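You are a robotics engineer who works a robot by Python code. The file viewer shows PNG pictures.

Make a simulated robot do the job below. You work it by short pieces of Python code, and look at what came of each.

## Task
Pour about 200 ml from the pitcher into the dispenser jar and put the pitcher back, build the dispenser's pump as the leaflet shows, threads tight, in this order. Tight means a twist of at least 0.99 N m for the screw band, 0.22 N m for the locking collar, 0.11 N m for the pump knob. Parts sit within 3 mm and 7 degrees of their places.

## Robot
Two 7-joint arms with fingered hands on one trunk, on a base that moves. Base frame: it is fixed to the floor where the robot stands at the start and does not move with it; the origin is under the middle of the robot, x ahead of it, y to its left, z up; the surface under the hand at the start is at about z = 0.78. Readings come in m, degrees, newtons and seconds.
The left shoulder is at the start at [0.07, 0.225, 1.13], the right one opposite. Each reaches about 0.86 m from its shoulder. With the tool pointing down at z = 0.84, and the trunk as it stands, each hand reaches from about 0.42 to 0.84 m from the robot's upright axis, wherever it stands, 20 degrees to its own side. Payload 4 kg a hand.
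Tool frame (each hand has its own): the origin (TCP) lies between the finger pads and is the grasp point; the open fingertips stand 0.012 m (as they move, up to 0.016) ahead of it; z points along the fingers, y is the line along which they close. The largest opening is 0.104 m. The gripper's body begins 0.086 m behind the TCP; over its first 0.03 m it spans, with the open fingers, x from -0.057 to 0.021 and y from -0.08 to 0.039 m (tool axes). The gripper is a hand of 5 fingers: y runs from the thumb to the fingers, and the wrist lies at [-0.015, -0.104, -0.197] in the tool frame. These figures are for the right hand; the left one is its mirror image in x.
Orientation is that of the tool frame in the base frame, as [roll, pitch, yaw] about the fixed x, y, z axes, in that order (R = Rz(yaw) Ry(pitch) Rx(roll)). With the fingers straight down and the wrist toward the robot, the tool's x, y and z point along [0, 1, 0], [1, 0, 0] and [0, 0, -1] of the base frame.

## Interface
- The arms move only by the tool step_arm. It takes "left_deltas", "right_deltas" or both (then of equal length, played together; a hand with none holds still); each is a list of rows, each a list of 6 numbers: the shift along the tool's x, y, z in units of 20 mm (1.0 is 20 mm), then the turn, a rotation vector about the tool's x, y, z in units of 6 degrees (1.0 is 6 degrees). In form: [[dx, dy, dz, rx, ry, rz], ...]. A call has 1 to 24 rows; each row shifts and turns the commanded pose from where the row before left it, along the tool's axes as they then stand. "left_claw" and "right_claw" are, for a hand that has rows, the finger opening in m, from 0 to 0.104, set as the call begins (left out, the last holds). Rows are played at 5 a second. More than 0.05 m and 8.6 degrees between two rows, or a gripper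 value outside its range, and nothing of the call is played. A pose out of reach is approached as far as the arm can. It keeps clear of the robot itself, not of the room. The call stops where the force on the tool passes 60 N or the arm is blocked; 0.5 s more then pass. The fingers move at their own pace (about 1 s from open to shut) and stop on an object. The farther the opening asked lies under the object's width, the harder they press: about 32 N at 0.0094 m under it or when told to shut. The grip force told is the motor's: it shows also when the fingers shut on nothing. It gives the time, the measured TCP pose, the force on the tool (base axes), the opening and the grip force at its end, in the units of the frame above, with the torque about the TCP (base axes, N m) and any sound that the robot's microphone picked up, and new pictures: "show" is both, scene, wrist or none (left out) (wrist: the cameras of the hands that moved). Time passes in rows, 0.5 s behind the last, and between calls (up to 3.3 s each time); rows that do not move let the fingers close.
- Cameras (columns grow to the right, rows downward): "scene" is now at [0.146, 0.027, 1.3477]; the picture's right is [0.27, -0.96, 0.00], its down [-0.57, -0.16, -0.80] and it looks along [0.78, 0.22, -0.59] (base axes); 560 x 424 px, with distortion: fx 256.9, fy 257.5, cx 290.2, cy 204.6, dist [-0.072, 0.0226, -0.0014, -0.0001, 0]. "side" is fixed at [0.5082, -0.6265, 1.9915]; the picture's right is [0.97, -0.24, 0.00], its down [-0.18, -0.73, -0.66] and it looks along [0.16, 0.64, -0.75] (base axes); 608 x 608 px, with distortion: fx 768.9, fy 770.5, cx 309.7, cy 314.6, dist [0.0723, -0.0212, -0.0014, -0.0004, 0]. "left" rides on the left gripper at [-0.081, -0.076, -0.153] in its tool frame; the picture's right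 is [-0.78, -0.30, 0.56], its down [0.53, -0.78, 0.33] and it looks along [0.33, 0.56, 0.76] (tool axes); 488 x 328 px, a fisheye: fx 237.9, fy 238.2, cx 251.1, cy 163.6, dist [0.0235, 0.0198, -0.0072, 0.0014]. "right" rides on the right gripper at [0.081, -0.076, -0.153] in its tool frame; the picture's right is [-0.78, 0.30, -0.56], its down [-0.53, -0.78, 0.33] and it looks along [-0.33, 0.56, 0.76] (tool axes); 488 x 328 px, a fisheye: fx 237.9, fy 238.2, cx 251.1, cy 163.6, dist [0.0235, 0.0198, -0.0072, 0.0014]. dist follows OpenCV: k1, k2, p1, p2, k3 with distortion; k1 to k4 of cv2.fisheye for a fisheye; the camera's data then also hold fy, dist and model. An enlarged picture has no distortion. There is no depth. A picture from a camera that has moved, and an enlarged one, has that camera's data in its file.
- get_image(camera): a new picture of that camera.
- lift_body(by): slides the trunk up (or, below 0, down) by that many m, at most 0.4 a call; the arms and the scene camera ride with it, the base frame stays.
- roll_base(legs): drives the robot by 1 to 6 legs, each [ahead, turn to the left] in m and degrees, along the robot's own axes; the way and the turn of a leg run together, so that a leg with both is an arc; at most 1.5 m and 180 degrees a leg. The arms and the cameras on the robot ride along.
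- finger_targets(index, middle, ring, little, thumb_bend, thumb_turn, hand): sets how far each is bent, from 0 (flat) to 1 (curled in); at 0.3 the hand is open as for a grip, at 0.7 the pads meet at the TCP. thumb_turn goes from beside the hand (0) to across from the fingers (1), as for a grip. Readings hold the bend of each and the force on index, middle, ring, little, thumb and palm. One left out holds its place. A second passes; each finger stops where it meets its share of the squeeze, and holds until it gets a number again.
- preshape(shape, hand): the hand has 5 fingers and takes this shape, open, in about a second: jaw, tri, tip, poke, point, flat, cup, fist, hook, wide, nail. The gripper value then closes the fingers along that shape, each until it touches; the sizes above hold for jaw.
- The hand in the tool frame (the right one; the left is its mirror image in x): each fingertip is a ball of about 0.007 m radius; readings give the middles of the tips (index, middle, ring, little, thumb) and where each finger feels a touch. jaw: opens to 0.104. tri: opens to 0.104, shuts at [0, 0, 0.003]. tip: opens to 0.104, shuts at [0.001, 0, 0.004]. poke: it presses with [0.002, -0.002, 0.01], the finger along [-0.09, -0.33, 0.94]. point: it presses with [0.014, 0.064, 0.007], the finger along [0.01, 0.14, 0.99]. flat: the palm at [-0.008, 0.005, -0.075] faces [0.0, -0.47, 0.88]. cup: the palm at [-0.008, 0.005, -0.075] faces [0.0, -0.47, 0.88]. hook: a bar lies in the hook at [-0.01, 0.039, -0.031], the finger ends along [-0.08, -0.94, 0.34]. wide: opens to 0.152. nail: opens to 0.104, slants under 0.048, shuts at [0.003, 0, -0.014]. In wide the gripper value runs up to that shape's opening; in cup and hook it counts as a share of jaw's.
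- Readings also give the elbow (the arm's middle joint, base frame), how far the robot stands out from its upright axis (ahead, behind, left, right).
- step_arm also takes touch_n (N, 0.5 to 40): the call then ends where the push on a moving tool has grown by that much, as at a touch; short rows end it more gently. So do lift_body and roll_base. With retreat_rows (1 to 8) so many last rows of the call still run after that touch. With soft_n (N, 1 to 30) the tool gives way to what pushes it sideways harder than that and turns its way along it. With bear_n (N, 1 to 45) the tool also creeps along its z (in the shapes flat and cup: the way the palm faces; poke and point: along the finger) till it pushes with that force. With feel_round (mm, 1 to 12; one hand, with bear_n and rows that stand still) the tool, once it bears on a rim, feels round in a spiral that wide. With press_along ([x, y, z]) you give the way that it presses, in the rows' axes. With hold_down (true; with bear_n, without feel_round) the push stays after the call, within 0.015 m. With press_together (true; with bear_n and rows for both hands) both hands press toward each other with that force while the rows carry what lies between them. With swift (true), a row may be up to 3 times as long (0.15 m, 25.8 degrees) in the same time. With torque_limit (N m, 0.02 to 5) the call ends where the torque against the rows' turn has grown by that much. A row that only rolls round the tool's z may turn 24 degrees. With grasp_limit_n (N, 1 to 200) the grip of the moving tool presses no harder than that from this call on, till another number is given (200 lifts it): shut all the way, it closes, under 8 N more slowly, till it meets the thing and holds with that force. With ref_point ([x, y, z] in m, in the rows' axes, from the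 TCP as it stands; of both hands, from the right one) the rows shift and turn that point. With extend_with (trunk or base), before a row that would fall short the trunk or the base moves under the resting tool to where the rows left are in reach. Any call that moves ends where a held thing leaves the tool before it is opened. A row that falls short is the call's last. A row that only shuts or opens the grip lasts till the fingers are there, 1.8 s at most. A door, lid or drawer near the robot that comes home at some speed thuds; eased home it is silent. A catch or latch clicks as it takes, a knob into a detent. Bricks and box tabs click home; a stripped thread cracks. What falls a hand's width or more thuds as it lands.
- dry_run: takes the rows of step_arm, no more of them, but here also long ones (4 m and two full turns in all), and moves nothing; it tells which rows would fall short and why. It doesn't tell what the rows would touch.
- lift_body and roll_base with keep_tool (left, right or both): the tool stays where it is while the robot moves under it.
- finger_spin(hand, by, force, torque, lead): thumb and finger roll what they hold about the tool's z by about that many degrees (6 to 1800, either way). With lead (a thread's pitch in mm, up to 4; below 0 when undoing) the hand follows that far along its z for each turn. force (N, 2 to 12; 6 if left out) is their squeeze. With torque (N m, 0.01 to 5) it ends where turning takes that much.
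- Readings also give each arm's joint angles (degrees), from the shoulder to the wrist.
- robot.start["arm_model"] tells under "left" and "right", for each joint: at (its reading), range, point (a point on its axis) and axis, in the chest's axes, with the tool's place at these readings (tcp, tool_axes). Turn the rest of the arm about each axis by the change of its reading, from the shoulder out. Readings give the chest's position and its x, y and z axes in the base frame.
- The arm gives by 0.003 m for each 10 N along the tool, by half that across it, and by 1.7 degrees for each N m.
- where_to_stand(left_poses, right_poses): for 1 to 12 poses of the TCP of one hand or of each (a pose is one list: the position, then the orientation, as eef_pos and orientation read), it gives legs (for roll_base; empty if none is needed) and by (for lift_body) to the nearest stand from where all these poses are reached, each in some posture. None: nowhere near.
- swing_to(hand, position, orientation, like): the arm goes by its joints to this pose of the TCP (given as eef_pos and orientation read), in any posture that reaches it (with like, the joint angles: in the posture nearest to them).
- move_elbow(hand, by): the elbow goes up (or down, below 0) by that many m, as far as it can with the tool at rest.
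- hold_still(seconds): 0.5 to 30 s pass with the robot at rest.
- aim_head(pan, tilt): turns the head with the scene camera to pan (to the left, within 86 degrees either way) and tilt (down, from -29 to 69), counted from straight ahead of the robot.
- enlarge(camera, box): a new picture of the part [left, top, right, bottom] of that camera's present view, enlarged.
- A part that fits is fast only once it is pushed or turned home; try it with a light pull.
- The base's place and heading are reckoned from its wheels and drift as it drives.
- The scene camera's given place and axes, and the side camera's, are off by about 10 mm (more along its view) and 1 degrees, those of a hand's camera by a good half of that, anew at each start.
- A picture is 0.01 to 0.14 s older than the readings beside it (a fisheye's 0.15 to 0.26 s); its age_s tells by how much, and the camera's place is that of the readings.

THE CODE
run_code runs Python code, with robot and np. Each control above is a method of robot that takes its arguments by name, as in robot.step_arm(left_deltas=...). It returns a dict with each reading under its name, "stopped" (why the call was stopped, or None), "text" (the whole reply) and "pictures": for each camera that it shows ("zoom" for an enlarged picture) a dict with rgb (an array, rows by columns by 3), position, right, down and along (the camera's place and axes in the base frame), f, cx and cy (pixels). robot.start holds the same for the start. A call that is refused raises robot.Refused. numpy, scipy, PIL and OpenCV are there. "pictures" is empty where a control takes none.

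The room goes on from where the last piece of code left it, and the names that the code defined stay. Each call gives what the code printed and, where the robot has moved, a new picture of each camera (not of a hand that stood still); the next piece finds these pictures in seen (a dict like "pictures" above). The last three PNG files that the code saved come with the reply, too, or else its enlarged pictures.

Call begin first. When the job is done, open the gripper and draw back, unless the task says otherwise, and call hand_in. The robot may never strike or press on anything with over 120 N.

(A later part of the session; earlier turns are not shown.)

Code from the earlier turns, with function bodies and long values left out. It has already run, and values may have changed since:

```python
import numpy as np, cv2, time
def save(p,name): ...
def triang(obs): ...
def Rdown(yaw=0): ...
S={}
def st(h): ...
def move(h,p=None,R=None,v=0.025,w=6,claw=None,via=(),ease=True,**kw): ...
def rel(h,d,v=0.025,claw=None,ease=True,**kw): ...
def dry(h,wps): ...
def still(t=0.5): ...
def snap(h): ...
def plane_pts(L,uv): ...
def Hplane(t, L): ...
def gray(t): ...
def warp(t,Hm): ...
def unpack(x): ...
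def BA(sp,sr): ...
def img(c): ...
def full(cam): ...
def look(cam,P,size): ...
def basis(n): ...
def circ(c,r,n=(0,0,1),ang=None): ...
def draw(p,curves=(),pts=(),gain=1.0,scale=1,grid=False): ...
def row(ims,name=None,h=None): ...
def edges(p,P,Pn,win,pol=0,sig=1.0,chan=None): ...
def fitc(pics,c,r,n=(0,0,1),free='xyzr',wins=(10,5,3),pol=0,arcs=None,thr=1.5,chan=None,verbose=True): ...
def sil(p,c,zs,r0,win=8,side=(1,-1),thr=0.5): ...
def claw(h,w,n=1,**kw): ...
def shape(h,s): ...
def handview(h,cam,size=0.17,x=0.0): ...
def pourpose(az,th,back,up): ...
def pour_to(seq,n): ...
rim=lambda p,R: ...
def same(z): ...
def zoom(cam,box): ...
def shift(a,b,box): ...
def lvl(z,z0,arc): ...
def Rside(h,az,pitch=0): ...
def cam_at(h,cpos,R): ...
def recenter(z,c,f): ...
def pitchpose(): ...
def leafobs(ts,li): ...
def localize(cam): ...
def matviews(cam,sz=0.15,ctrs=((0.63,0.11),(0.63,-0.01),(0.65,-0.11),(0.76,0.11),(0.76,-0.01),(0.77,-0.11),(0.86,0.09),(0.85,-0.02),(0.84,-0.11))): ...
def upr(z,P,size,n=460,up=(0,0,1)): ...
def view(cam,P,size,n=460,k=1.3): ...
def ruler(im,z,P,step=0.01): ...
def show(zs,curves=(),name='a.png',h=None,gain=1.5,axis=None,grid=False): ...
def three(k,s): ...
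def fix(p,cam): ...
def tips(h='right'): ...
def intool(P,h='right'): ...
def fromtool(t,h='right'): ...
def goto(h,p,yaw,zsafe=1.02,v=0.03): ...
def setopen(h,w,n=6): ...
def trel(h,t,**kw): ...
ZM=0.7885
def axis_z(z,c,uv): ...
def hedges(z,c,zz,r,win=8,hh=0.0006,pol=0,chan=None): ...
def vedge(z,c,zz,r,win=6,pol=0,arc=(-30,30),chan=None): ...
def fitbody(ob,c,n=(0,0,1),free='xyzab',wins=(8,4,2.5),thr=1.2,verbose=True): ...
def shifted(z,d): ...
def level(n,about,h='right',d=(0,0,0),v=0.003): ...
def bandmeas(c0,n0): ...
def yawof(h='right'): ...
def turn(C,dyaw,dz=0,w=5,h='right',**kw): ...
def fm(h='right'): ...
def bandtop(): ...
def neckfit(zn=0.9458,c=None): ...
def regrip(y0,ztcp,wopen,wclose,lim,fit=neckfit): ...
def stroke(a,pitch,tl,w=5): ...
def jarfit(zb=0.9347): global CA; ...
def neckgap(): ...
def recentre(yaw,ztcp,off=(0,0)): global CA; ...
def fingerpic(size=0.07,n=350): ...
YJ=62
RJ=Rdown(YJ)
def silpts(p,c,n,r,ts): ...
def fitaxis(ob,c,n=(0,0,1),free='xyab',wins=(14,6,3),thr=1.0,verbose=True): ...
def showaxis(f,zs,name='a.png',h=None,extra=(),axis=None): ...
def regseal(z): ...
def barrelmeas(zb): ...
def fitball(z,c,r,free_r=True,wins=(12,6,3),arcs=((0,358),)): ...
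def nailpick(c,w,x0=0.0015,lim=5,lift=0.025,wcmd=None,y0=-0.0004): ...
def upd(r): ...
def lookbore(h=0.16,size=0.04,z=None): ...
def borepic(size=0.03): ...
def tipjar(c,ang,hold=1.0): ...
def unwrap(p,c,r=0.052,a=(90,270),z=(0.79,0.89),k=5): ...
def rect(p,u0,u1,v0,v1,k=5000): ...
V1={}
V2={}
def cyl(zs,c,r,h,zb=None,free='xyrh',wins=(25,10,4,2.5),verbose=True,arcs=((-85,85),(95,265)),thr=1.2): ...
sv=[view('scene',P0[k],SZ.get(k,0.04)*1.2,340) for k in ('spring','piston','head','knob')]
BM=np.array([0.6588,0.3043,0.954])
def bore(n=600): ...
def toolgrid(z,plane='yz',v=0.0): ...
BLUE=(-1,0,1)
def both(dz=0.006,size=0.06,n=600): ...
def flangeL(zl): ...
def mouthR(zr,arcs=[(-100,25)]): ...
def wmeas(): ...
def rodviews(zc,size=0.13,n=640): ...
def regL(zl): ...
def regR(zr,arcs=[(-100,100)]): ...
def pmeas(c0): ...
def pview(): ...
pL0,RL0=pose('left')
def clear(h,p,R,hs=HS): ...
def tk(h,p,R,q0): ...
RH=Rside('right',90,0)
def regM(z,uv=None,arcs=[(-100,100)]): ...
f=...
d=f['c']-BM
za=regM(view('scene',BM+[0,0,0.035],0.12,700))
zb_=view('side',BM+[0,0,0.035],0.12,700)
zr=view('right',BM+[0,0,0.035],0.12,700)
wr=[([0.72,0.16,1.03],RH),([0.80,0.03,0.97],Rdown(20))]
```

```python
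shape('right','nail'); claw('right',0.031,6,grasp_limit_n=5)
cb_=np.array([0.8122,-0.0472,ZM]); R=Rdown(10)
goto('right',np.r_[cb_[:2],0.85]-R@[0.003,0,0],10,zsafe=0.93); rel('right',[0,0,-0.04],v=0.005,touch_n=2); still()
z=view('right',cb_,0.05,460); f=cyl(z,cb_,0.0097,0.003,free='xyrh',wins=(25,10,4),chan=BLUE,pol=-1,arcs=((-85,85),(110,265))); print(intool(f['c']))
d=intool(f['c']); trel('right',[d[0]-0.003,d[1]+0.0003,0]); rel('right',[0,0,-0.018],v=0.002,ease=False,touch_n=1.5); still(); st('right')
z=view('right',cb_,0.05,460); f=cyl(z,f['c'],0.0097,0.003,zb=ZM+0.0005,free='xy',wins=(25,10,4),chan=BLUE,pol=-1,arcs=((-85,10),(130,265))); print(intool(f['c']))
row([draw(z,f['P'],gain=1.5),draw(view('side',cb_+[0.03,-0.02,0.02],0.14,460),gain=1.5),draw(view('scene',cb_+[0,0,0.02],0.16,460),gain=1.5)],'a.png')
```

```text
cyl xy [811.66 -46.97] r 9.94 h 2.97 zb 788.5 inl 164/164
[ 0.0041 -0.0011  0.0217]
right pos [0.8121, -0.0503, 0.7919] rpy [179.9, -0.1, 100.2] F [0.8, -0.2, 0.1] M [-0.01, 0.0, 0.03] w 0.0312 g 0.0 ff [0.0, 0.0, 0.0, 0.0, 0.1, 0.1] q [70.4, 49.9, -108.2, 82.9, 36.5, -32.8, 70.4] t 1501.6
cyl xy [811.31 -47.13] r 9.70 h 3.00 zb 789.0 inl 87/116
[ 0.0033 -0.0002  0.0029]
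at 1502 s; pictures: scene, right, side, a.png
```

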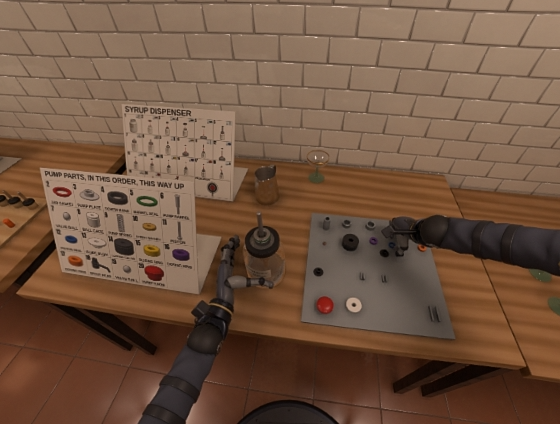

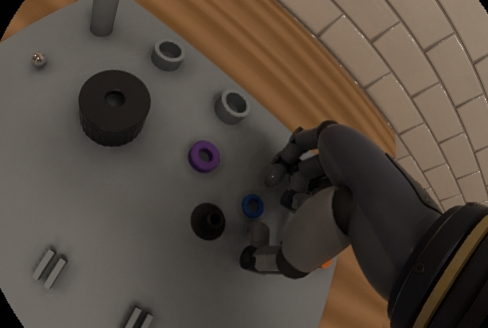

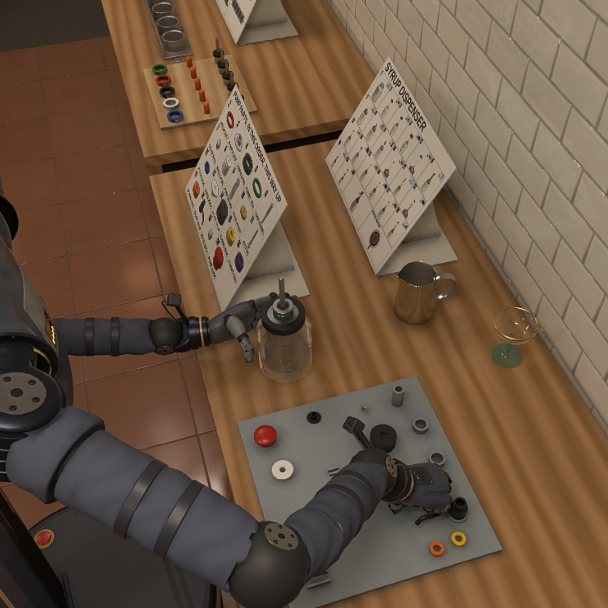

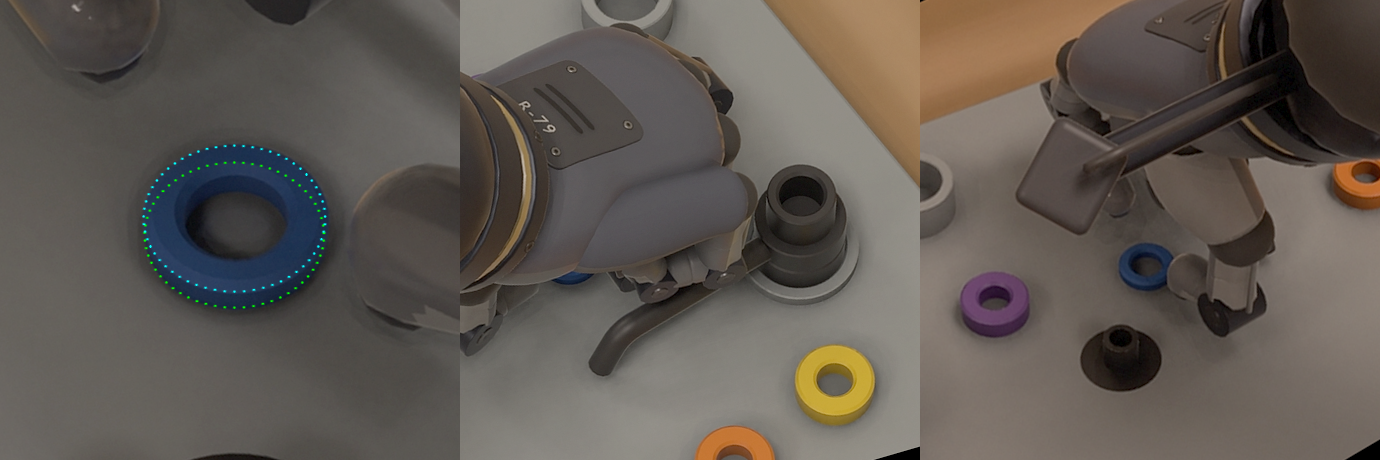

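```python
nailpick(f['c'],0.0198,x0=0.003,lim=5,lift=0.02,wcmd=0.008)
P=fromtool([0.003,0,-0.008]); z=view('right',P,0.05,500)
show([z,view('scene',P,0.1,500),view('side',(0.85,-0.07,0.80),0.14,400)],grid=True)
```

```text
STOPPED: stopped in row 8 (right hand): the force on the tool changed by as much as was asked; the commanded pose now lies on the row's line, as far along as the tool got
touch z 0.7812 [1.6, 0.0, 0.0, 0.0, 0.0, 0.0] [[0.0019, 0.0225, -0.0137], [0.0016, -0.0241, -0.0151]]
right pos [0.8119, -0.05, 0.7806] rpy [179.9, -0.1, 100.2] F [-0.3, -2.4, 4.0] M [0.02, -0.03, 0.0] w 0.0168 g 5.0 ff [5.1, 0.1, 0.0, 0.0, 5.0, 0.0] q [68.5, 49.0, -107.6, 80.9, 35.3, -31.8, 71.0] t 1509.0
[[0.0046, 0.0155, -0.0147], [0.0034, -0.0148, -0.0164]] [[0.0049, 0.0116, -0.0106], None, None, None, [0.0045, -0.0088, -0.0109]]
0.0148 [2.3, 0.1, 0.0, 0.1, 2.6, 0.0] [[0.003, 0.0136, -0.0137], [0.0036, -0.0155, -0.0148]] [[0.0045, 0.0097, -0.0076], None, None, None, [0.0039, -0.0099, -0.0094]]
at 1512 s; pictures: scene, right, side, a.png
```

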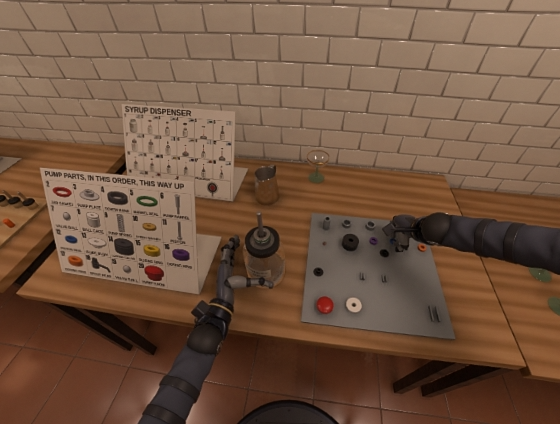

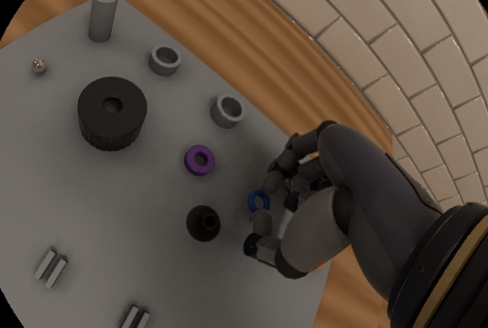

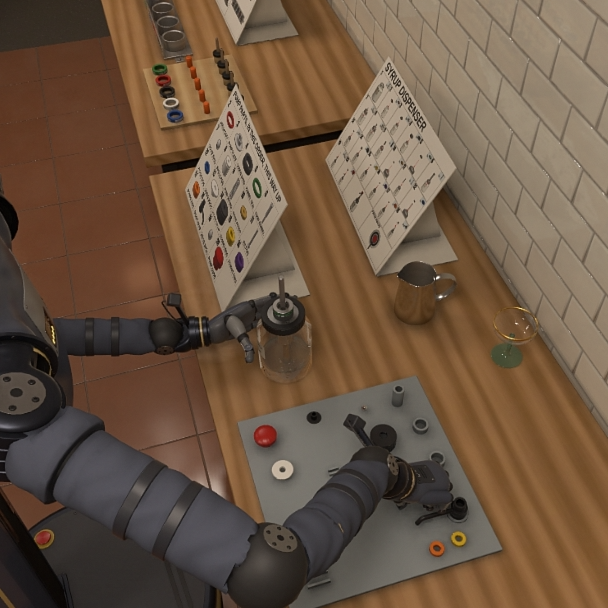

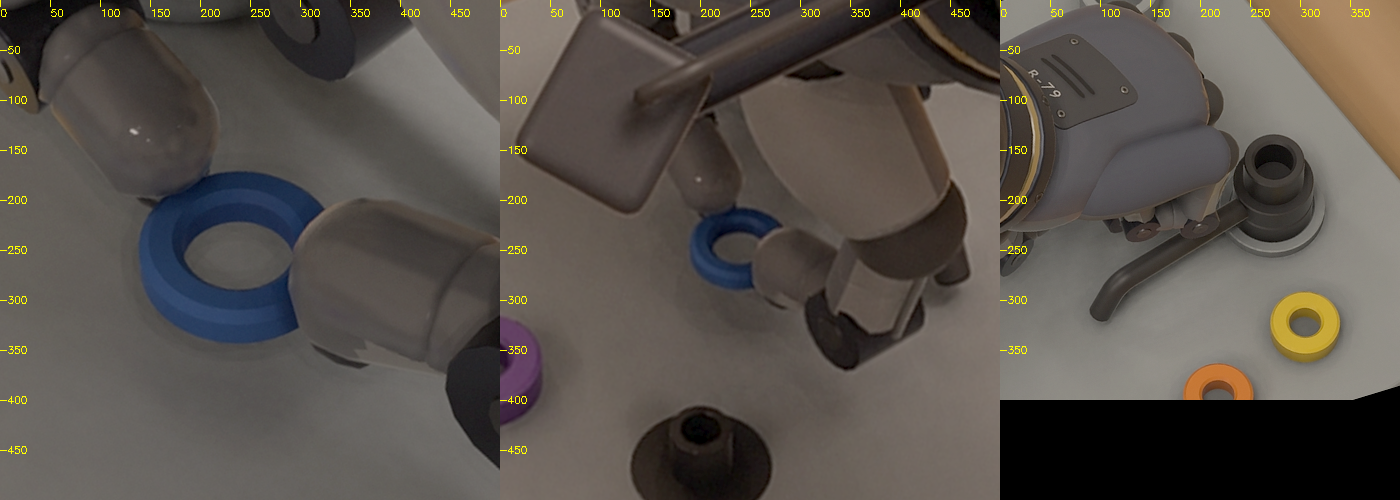

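```python
T=np.array([0.0037,-0.0004,-0.0063]); RT=np.array([BM[0],BM[1],1.0265])
rel('right',[0,0,0.06],v=0.012)
goto('right',RT+[0,0,0.005]-RJ@T,YJ,zsafe=1.045,v=0.025); still(); st('right'); print(S['right_touch'])
def top2(dz=0.003,size=0.05,n=600): return view('left',RT+[0,0,dz],size,n),view('right',RT+[0,0,dz],size,n)
zl,zr=top2(); show([zl,zr],grid=True,axis=RT)
```

```text
right pos [0.6643, 0.3031, 1.0255] rpy [-179.8, -0.4, 151.9] F [0.1, 0.7, 0.1] M [0.01, 0.01, 0.01] w 0.0147 g 2.5 ff [1.9, 0.1, 0.1, 0.0, 1.9, 0.0] q [93.6, 21.0, -98.9, 100.4, 71.2, -50.0, 36.3] t 1520.7
[[0.0052, 0.0102, -0.0079], None, None, None, [0.0036, -0.0104, -0.008]]
at 1521 s; pictures: scene, right, side, a.png
```

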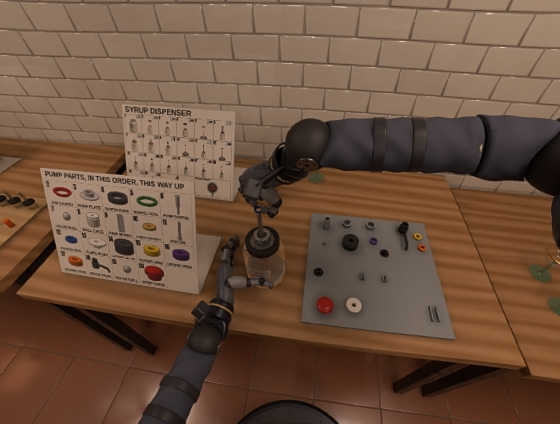

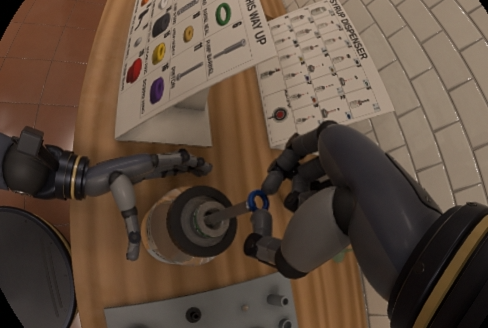

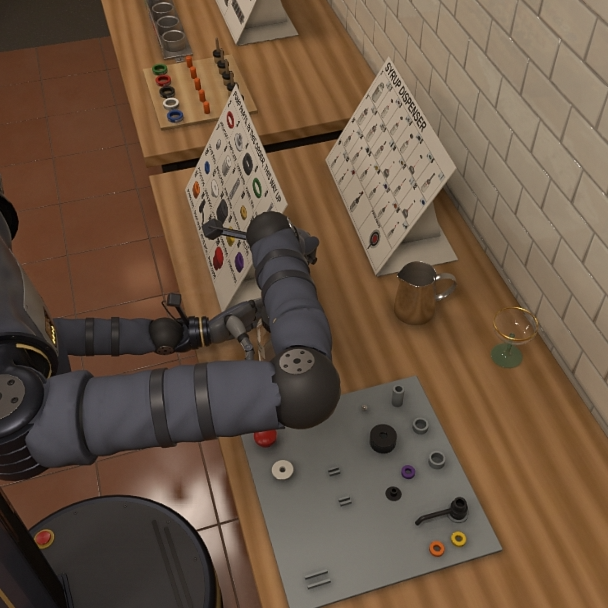

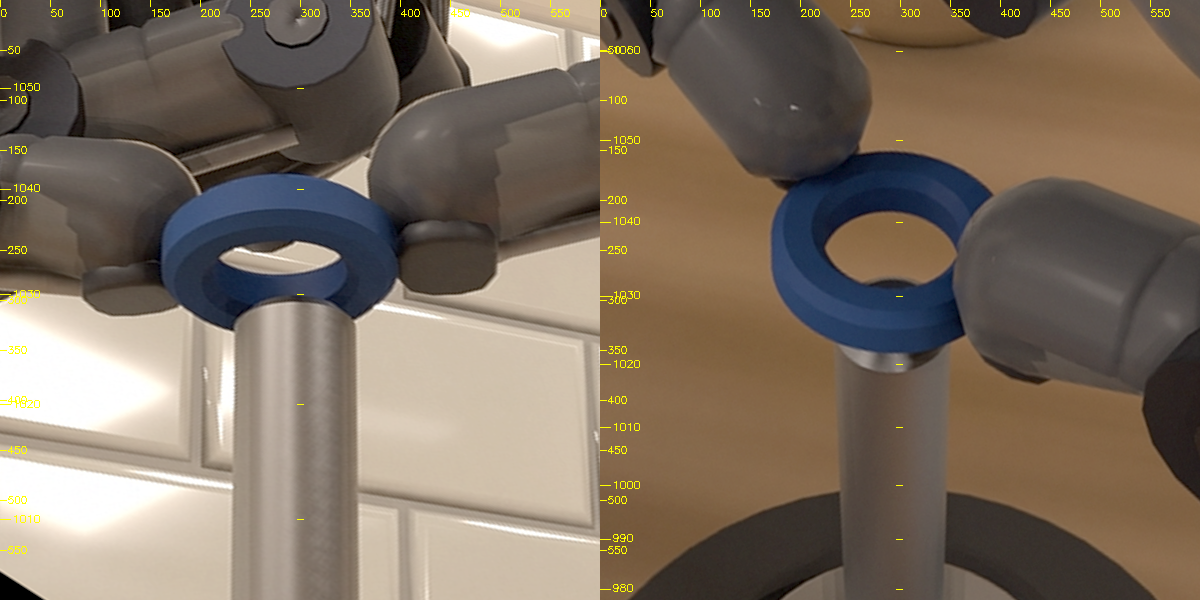

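```python
a=triang([(zl,(281.5,255)),(zr,(290,251))]); b_=triang([(zl,(295.5,314)),(zr,(293,313))]); print(a,b_,(a[0]-b_[0])*1000)
rel('right',[-0.0016,-0.0007,-0.002]); still(); zl,zr=top2(); show([zl,zr],grid=True,axis=RT,name='b.png')
rel('right',[0,0,-0.011],v=0.001,ease=False,touch_n=1.2); still(); st('right'); print(S['right_touch'],S['right_mean force'])
zl,zr=top2(-0.005,0.07); show([zl,zr],grid=True,axis=RT)
```

```text
(array([0.6601, 0.3055, 1.0341]), [1.3193266048744374e-05, 1.3193266048790275e-05]) (array([0.6584, 0.3048, 1.0279]), [1.2736346095040168e-05, 1.2736346094874839e-05]) [1.673  0.6939 6.1793]
right pos [0.6613, 0.303, 1.0117] rpy [-179.9, -0.4, 151.9] F [0.3, -0.8, 0.1] M [0.02, -0.02, 0.0] w 0.0147 g 3.1 ff [1.9, 0.0, 0.0, 0.0, 1.8, 0.1] q [93.8, 20.7, -101.3, 100.5, 69.9, -47.9, 38.0] t 1524.8
[[0.0049, 0.0096, -0.0075], None, None, None, [0.0035, -0.0099, -0.0081]] [0.14, -0.16, 0.08]
at 1525 s; pictures: scene, right, side, b.png, a.png
```

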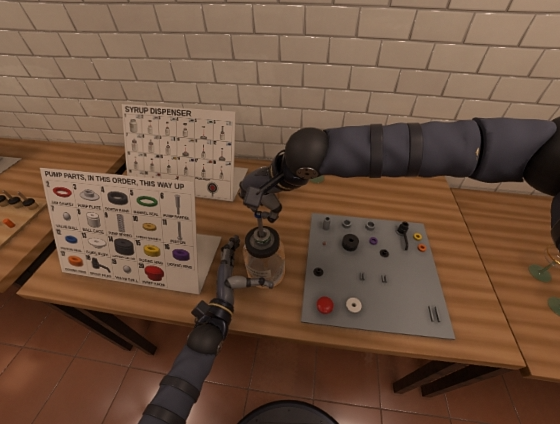

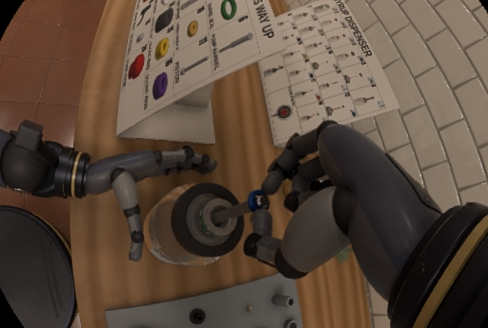

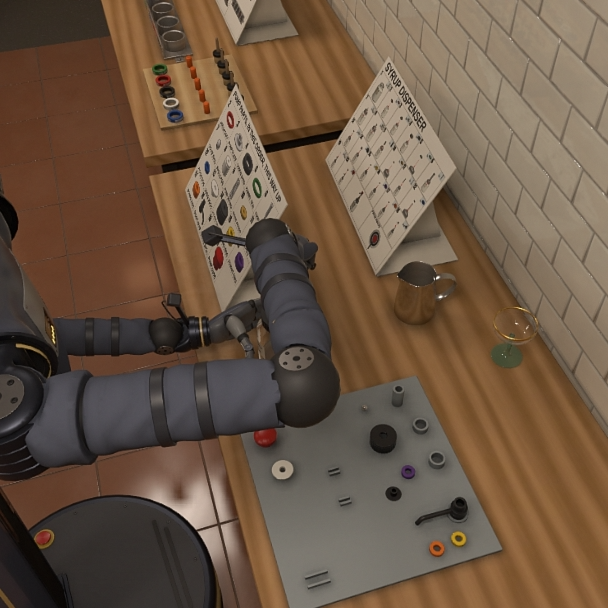

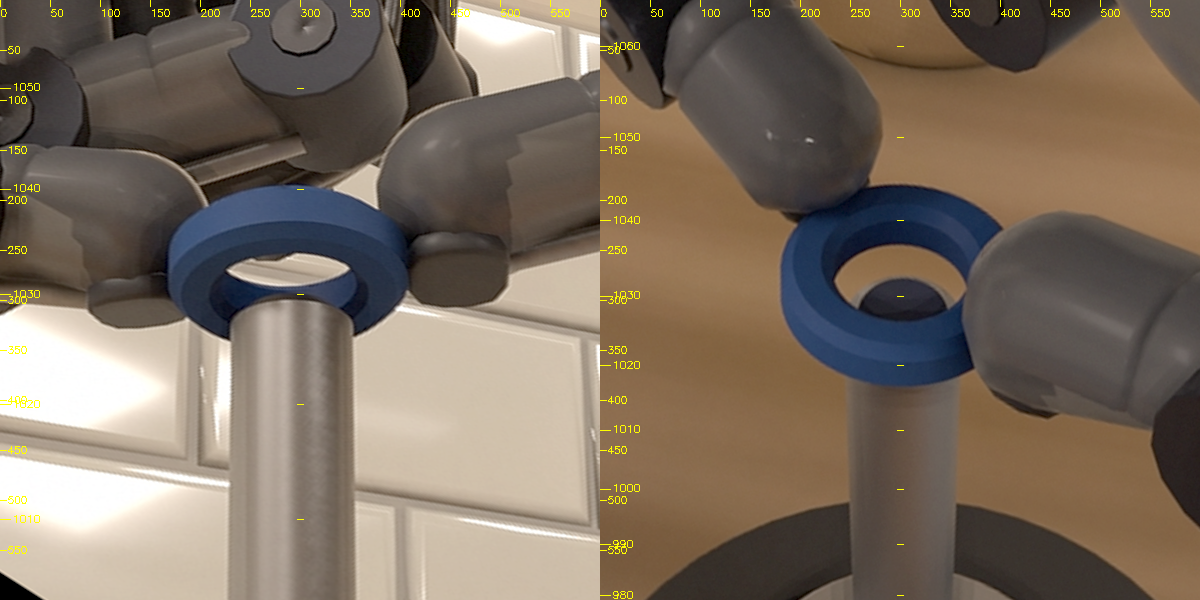

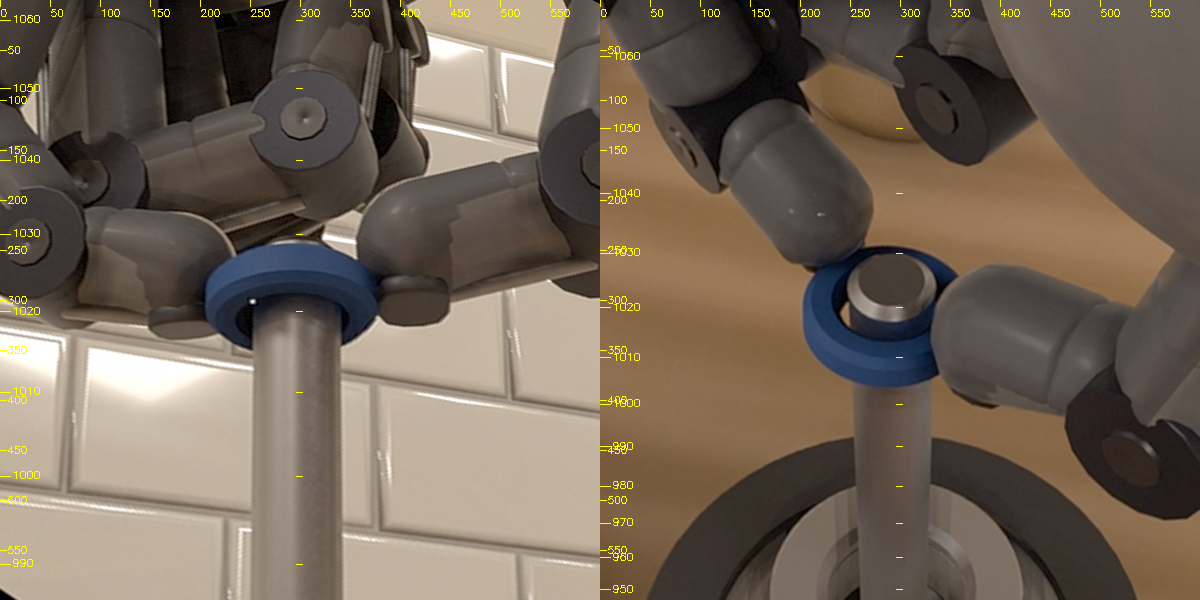

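```python
rel('right',-0.0004*np.array([0.337,0.941,0])); rel('right',[0,0,-0.016],v=0.001,ease=False,touch_n=1.2); still(); st('right'); print(S['right_touch'],S['right_mean force'])
zl,zr=top2(-0.01,0.09); show([zl,zr],grid=True,axis=RT)
```

```text
right pos [0.663, 0.3027, 0.9973] rpy [-179.8, -0.4, 151.9] F [0.3, 0.0, 0.1] M [0.0, 0.01, -0.01] w 0.0147 g 3.1 ff [1.9, 0.0, 0.0, 0.1, 1.9, 0.0] q [92.1, 20.5, -102.0, 100.3, 67.7, -47.0, 38.6] t 1529.2
[[0.0049, 0.0095, -0.0077], None, None, None, [0.0037, -0.0094, -0.0078]] [-0.06, -0.41, -0.1]
at 1529 s; pictures: scene, right, side, a.png
```

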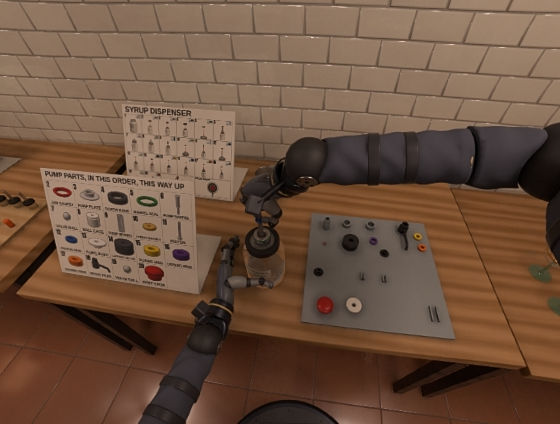

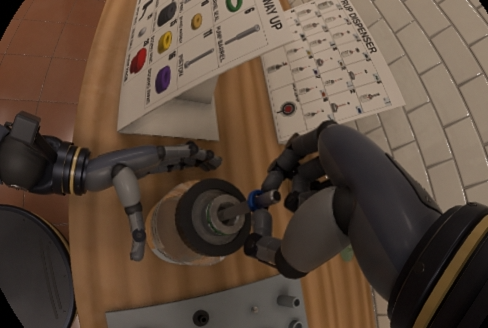

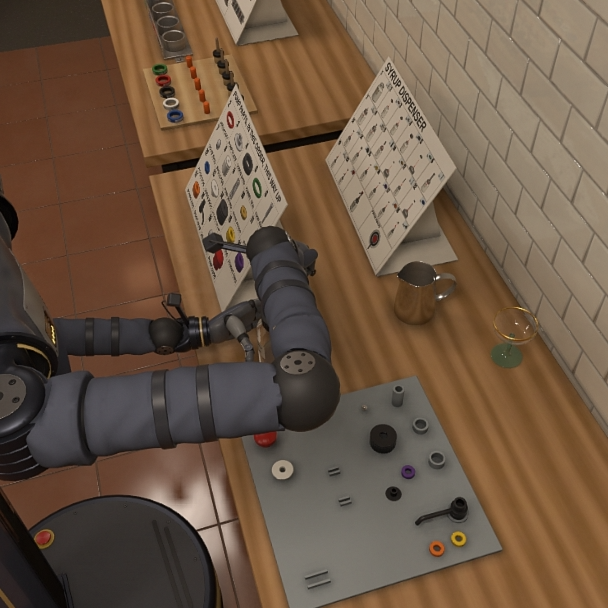

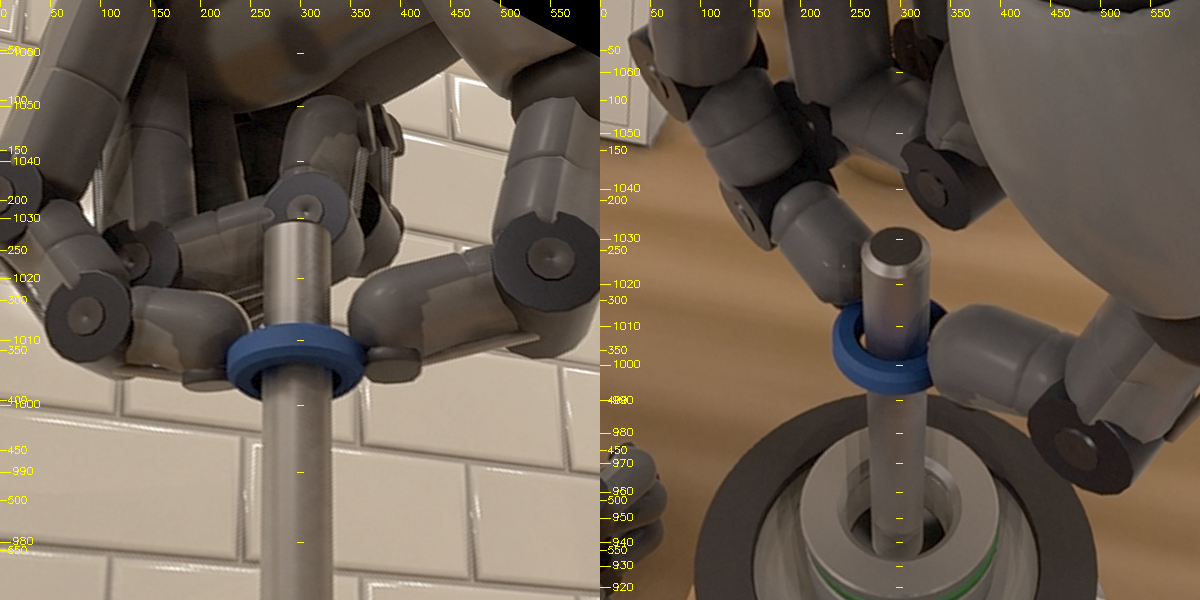

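```python
rel('right',[0,0,-0.037],v=0.002,ease=False,touch_n=1.2); still(); st('right'); print(S['right_touch'],S['right_mean force'])
z0=view('left',BM+[0,0,0.04],0.12,500)
S['heard']=None; claw('right',0.034,6); print(S['heard'])
zl=view('left',BM+[0,0,0.01],0.07,500); zr=view('right',BM,0.05,500); show([z0,zl,zr],axis=BM)
```

```text
right pos [0.6609, 0.3037, 0.9605] rpy [-179.8, -0.4, 151.9] F [-0.1, 0.3, 0.5] M [0.04, 0.03, -0.03] w 0.0147 g 3.2 ff [1.9, 0.0, 0.0, 0.1, 1.9, 0.0] q [87.9, 20.0, -103.4, 98.9, 62.7, -45.0, 39.9] t 1533.9
[[0.0054, 0.0101, -0.0075], None, None, None, [0.0043, -0.01, -0.0076]] [-0.22, 0.12, -0.02]
None
at 1536 s; pictures: scene, right, side, a.png
```

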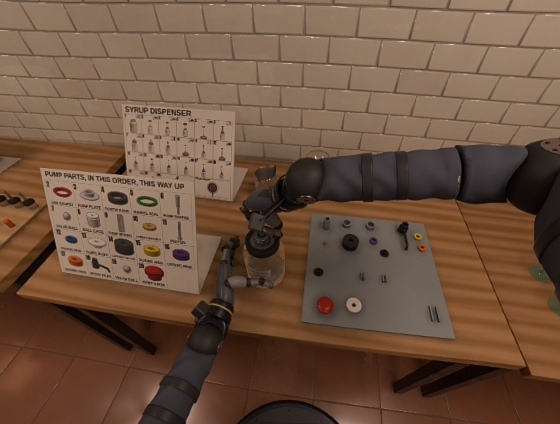

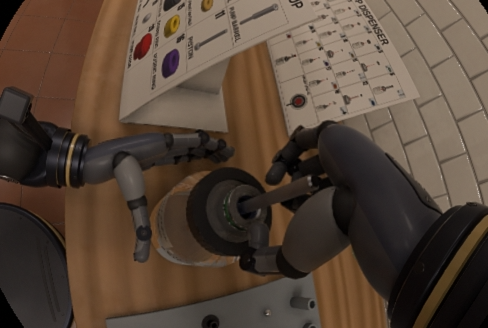

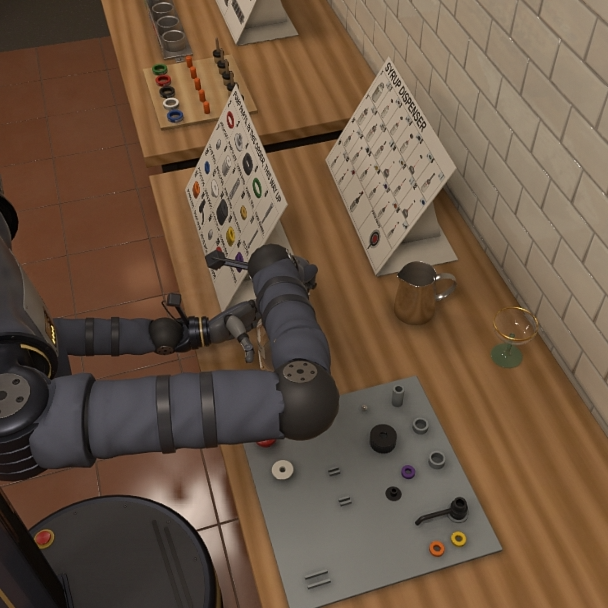

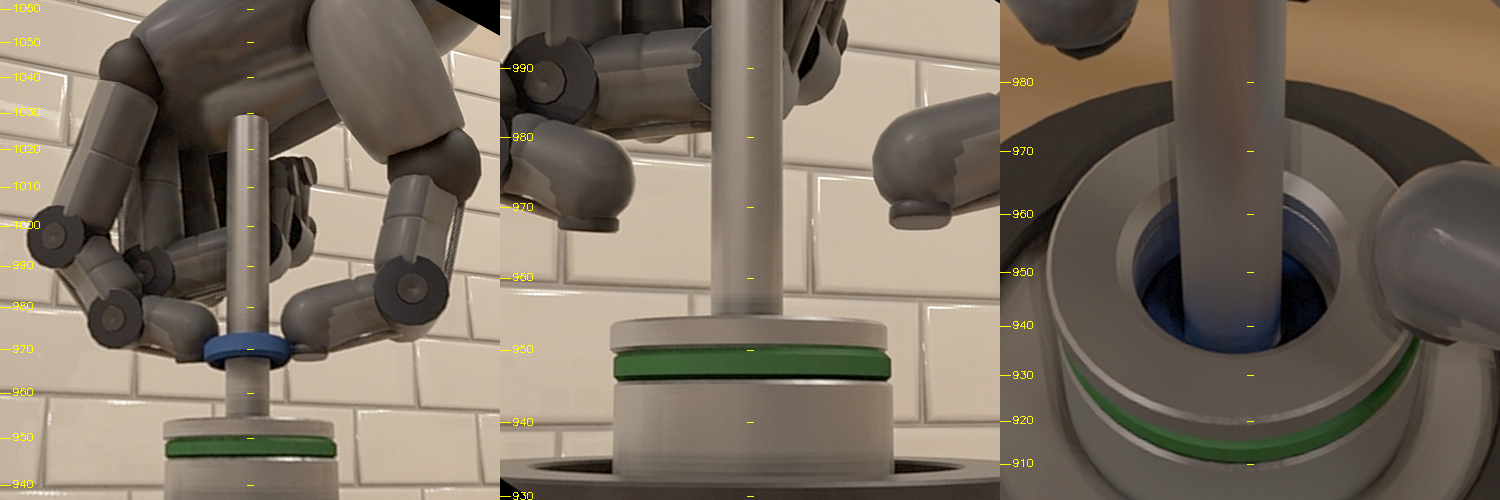

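```python
rel('right',[0,0,0.082],v=0.008,touch_n=2); lookbore(0.24)
z,c_=bore(); f=fitc(z,np.r_[c_[:2],0.941],0.0099,free='xyz',wins=(20,6,3),chan=BLUE,pol=-1)
ims=[draw(z,[f['P'][::4]],gain=2.6)]
rel('right',[-0.05,0,0]); still(); z=view('right',BM,0.03,600); c2=fitc(z,BM,0.012,free='xy',wins=(30,10,4),arcs=[(-130,130)])['c']
ims.append(draw(z,[circ(np.r_[c2[:2],0.942],0.009)[::4],circ(np.r_[c2[:2],0.942],0.0065)[::4]],gain=2.6)); row(ims,'a.png')
```

```text
circle c [0.6591 0.3048 0.954 ] r 12.00 tilt [0. 0.] inl 74/175 med 1.23
circle c [0.6585 0.3049 0.9385] r 9.90 tilt [0. 0.] inl 91/121 med 0.47
circle c [0.6586 0.3047 0.954 ] r 12.00 tilt [0. 0.] inl 98/121 med 0.28
at 1544 s; pictures: scene, right, side, a.png
```

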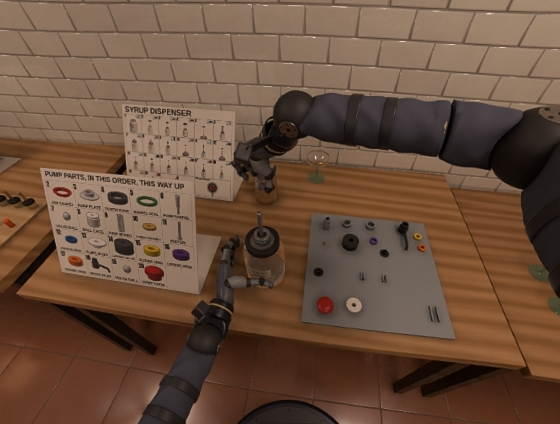

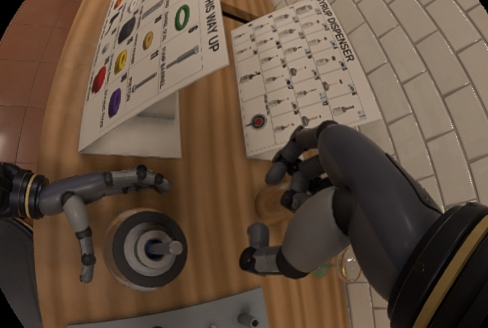

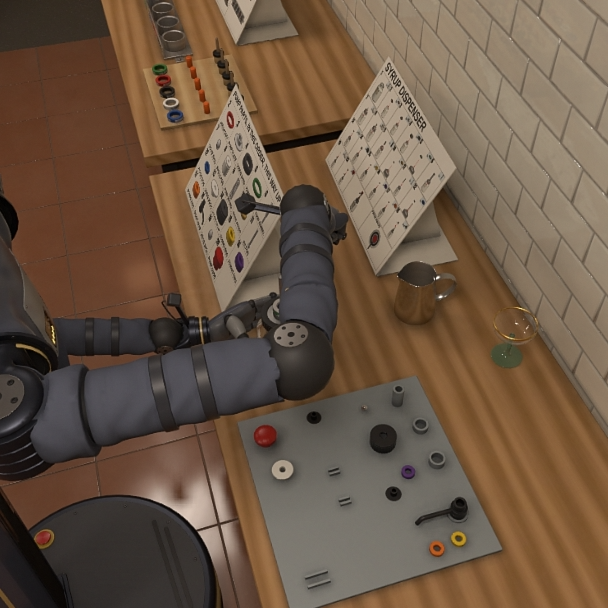

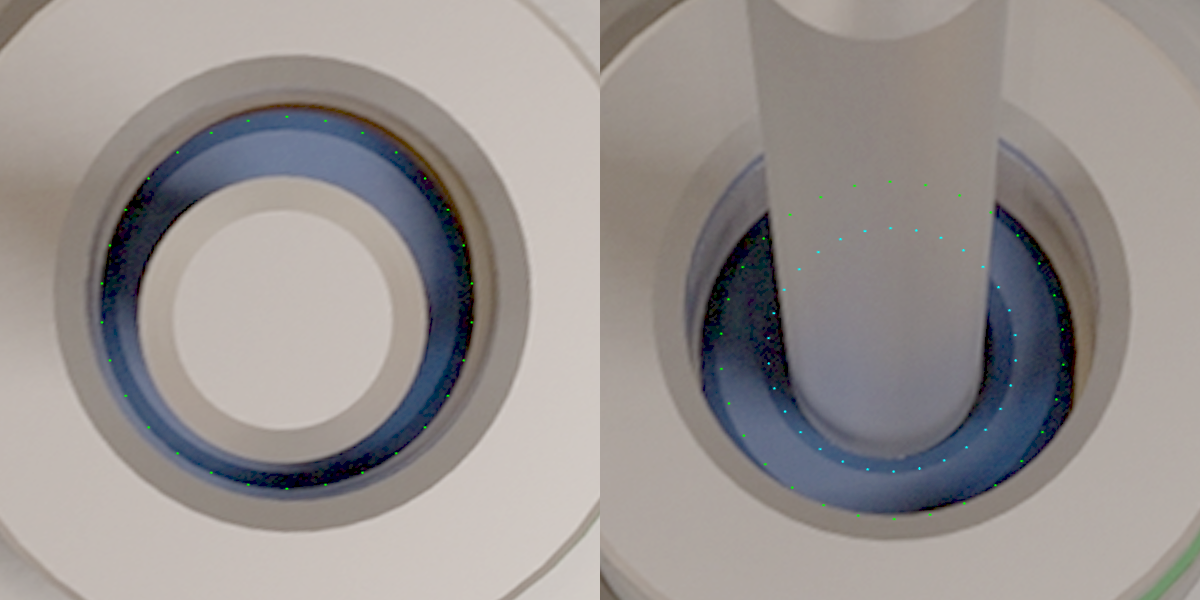

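```python
goto('right',[0.70,0.12,0.96],62,zsafe=1.04); goto('right',[0.63,-0.05,0.83],90,zsafe=0.93); still(); st('right')
cB=np.array([0.601,0.064,0.795]); cK=np.array([0.584,0.135,0.80])
zs=[view(c_,cB,0.06,440) for c_ in ('right','left','side')]; zk=[view(c_,cK,0.06,440) for c_ in ('right','left','side')]
save(np.vstack([row([ruler(draw(z,gain=1.5,grid=True),z,cB) for z in zs]),row([ruler(draw(z,gain=1.5,grid=True),z,cK) for z in zk])]),'a.png')
```

```text
right pos [0.6325, -0.0486, 0.8286] rpy [179.5, 0.2, 179.9] F [-0.4, -0.4, -0.9] M [0.0, -0.04, 0.04] w 0.0337 g 0.1 ff [0.0, 0.0, 0.0, 0.1, 0.0, 0.0] q [69.5, 68.7, -105.0, 100.4, 117.7, -36.9, -73.2] t 1551.4
at 1551 s; pictures: scene, right, side, a.png
```

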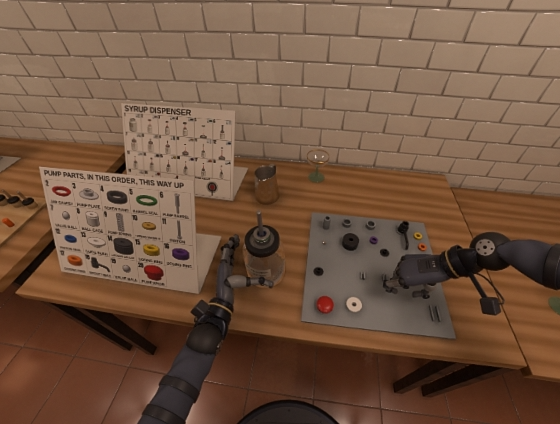

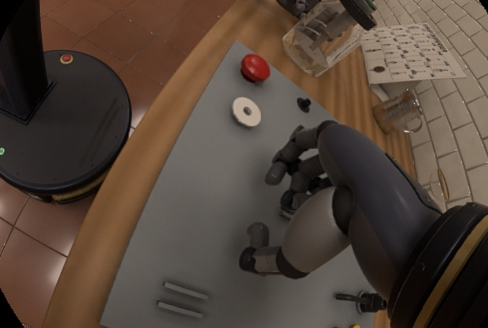

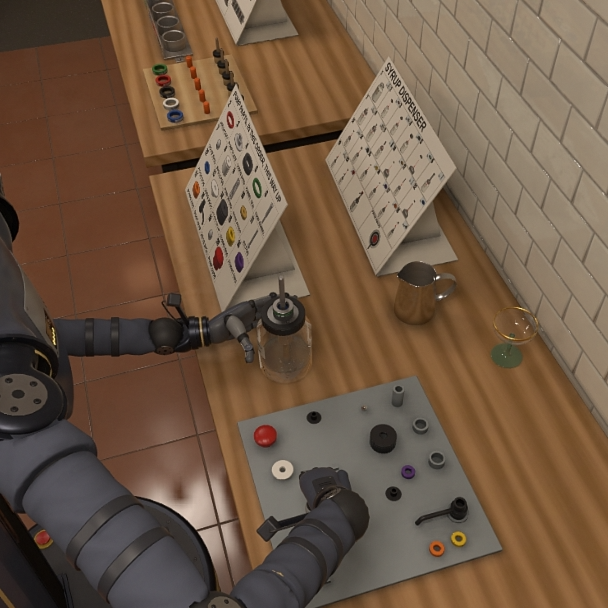

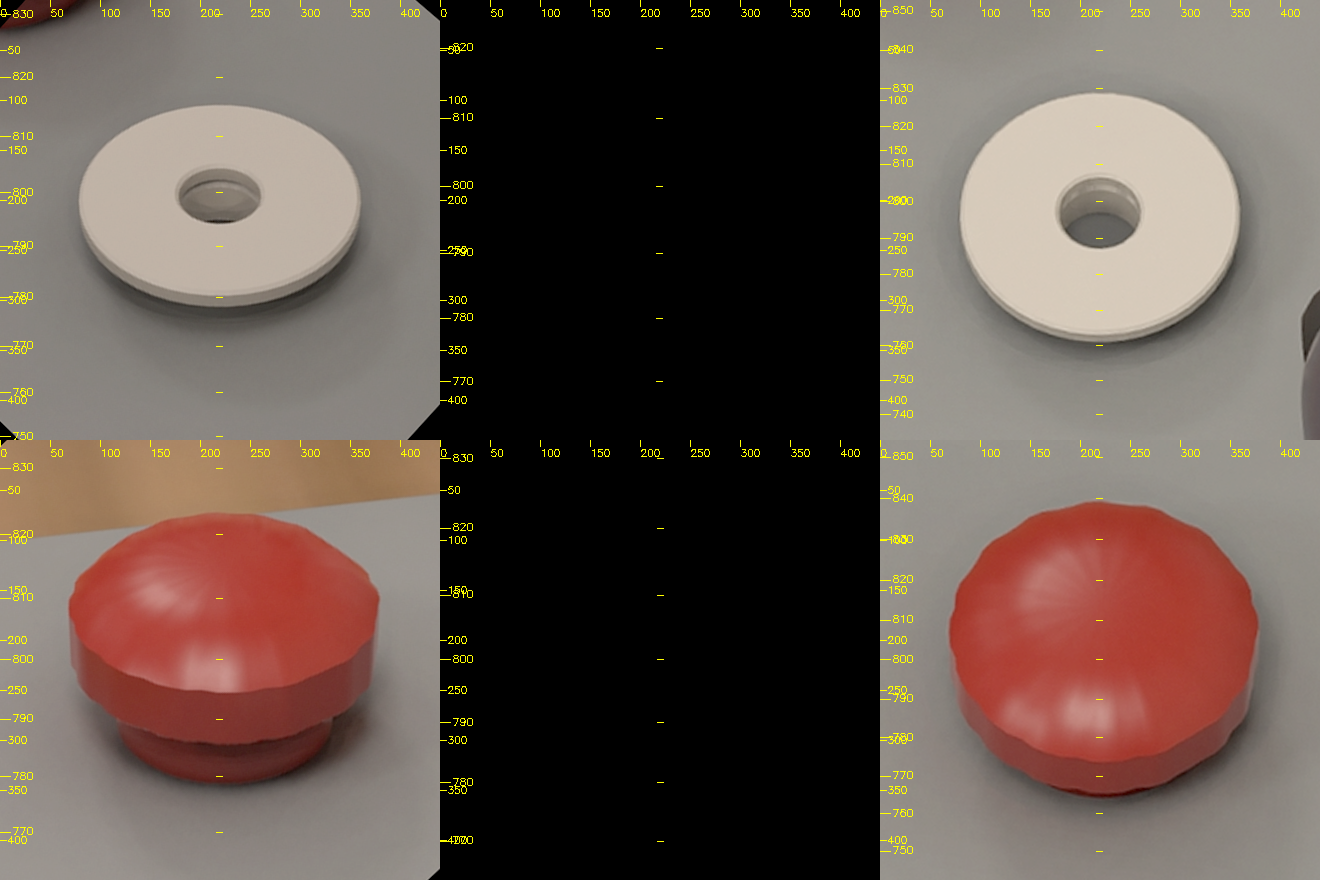

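```python
fb=fitc([zs[0],zs[2],V1['bush']],[0.6005,0.064,0.7985],0.0062,free='xyzr',wins=(14,6,3))
f0=fitc(zs[0],fb['c'],0.0185,free='xyr',arcs=[(80,280)],wins=(10,5,3),pol=-1)
o=zs[0]['position']; az=np.degrees(np.arctan2(*(o-f0['c'])[1::-1]))
ZK=zk; ZB=zs
claw('right',0.048,5); R=Rdown(40)
goto('right',np.r_[cB[:2],0.83]-R@[0.003,0,0],40,zsafe=0.87); still(); st('right'); print(tips().tolist())
z=view('right',cB,0.07,560); f=fitc(z,np.r_[cB[:2],0.7985],0.0062,free='xyr',wins=(20,6,3)); print(intool(f['c']))
f2=fitc([z,zs[0]],f['c'],0.0062,free='xyzr',wins=(14,6,3))
row([draw(z,[f['P'][::3],circ(f['c'],0.019)[::2]],gain=1.5),draw(zs[0],[circ(f0['c'],0.0185)[::2],circ(f0['c']-[0,0,0.003],0.0185)[::2],circ(f0['c'],0.0062)[::4],circ(f0['c']-[0,0,0.0093],0.0056)[::4]],gain=1.5,scale=2)],'a.png')
```

```text
circle c [0.6009 0.0631 0.7984] r 5.56 tilt [0. 0.] inl 406/428 med 0.41
circle c [0.6013 0.0652 0.7984] r 19.03 tilt [0. 0.] inl 101/101 med 0.24
right pos [0.6014, 0.06, 0.8293] rpy [-179.8, 0.0, 130.1] F [-0.9, -0.1, -0.3] M [0.01, -0.04, -0.01] w 0.0484 g 0.1 ff [0.0, 0.1, 0.1, 0.1, 0.0, 0.1] q [55.8, 58.8, -97.7, 123.0, 19.6, -46.5, 60.3] t 1557.5
[[0.0019, 0.0309, -0.0141], [-0.0093, -0.0039, -0.0471], [-0.0255, -0.0068, -0.0554], [-0.0359, -0.0082, -0.0617], [0.0011, -0.0313, -0.0142]]
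circle c [0.6001 0.0626 0.7985] r 5.57 tilt [0. 0.] inl 170/173 med 0.05
[0.0028 0.0008 0.0308]
circle c [0.5998 0.0626 0.799 ] r 5.55 tilt [0. 0.] inl 204/229 med 0.21
at 1558 s; pictures: scene, right, side, a.png
```

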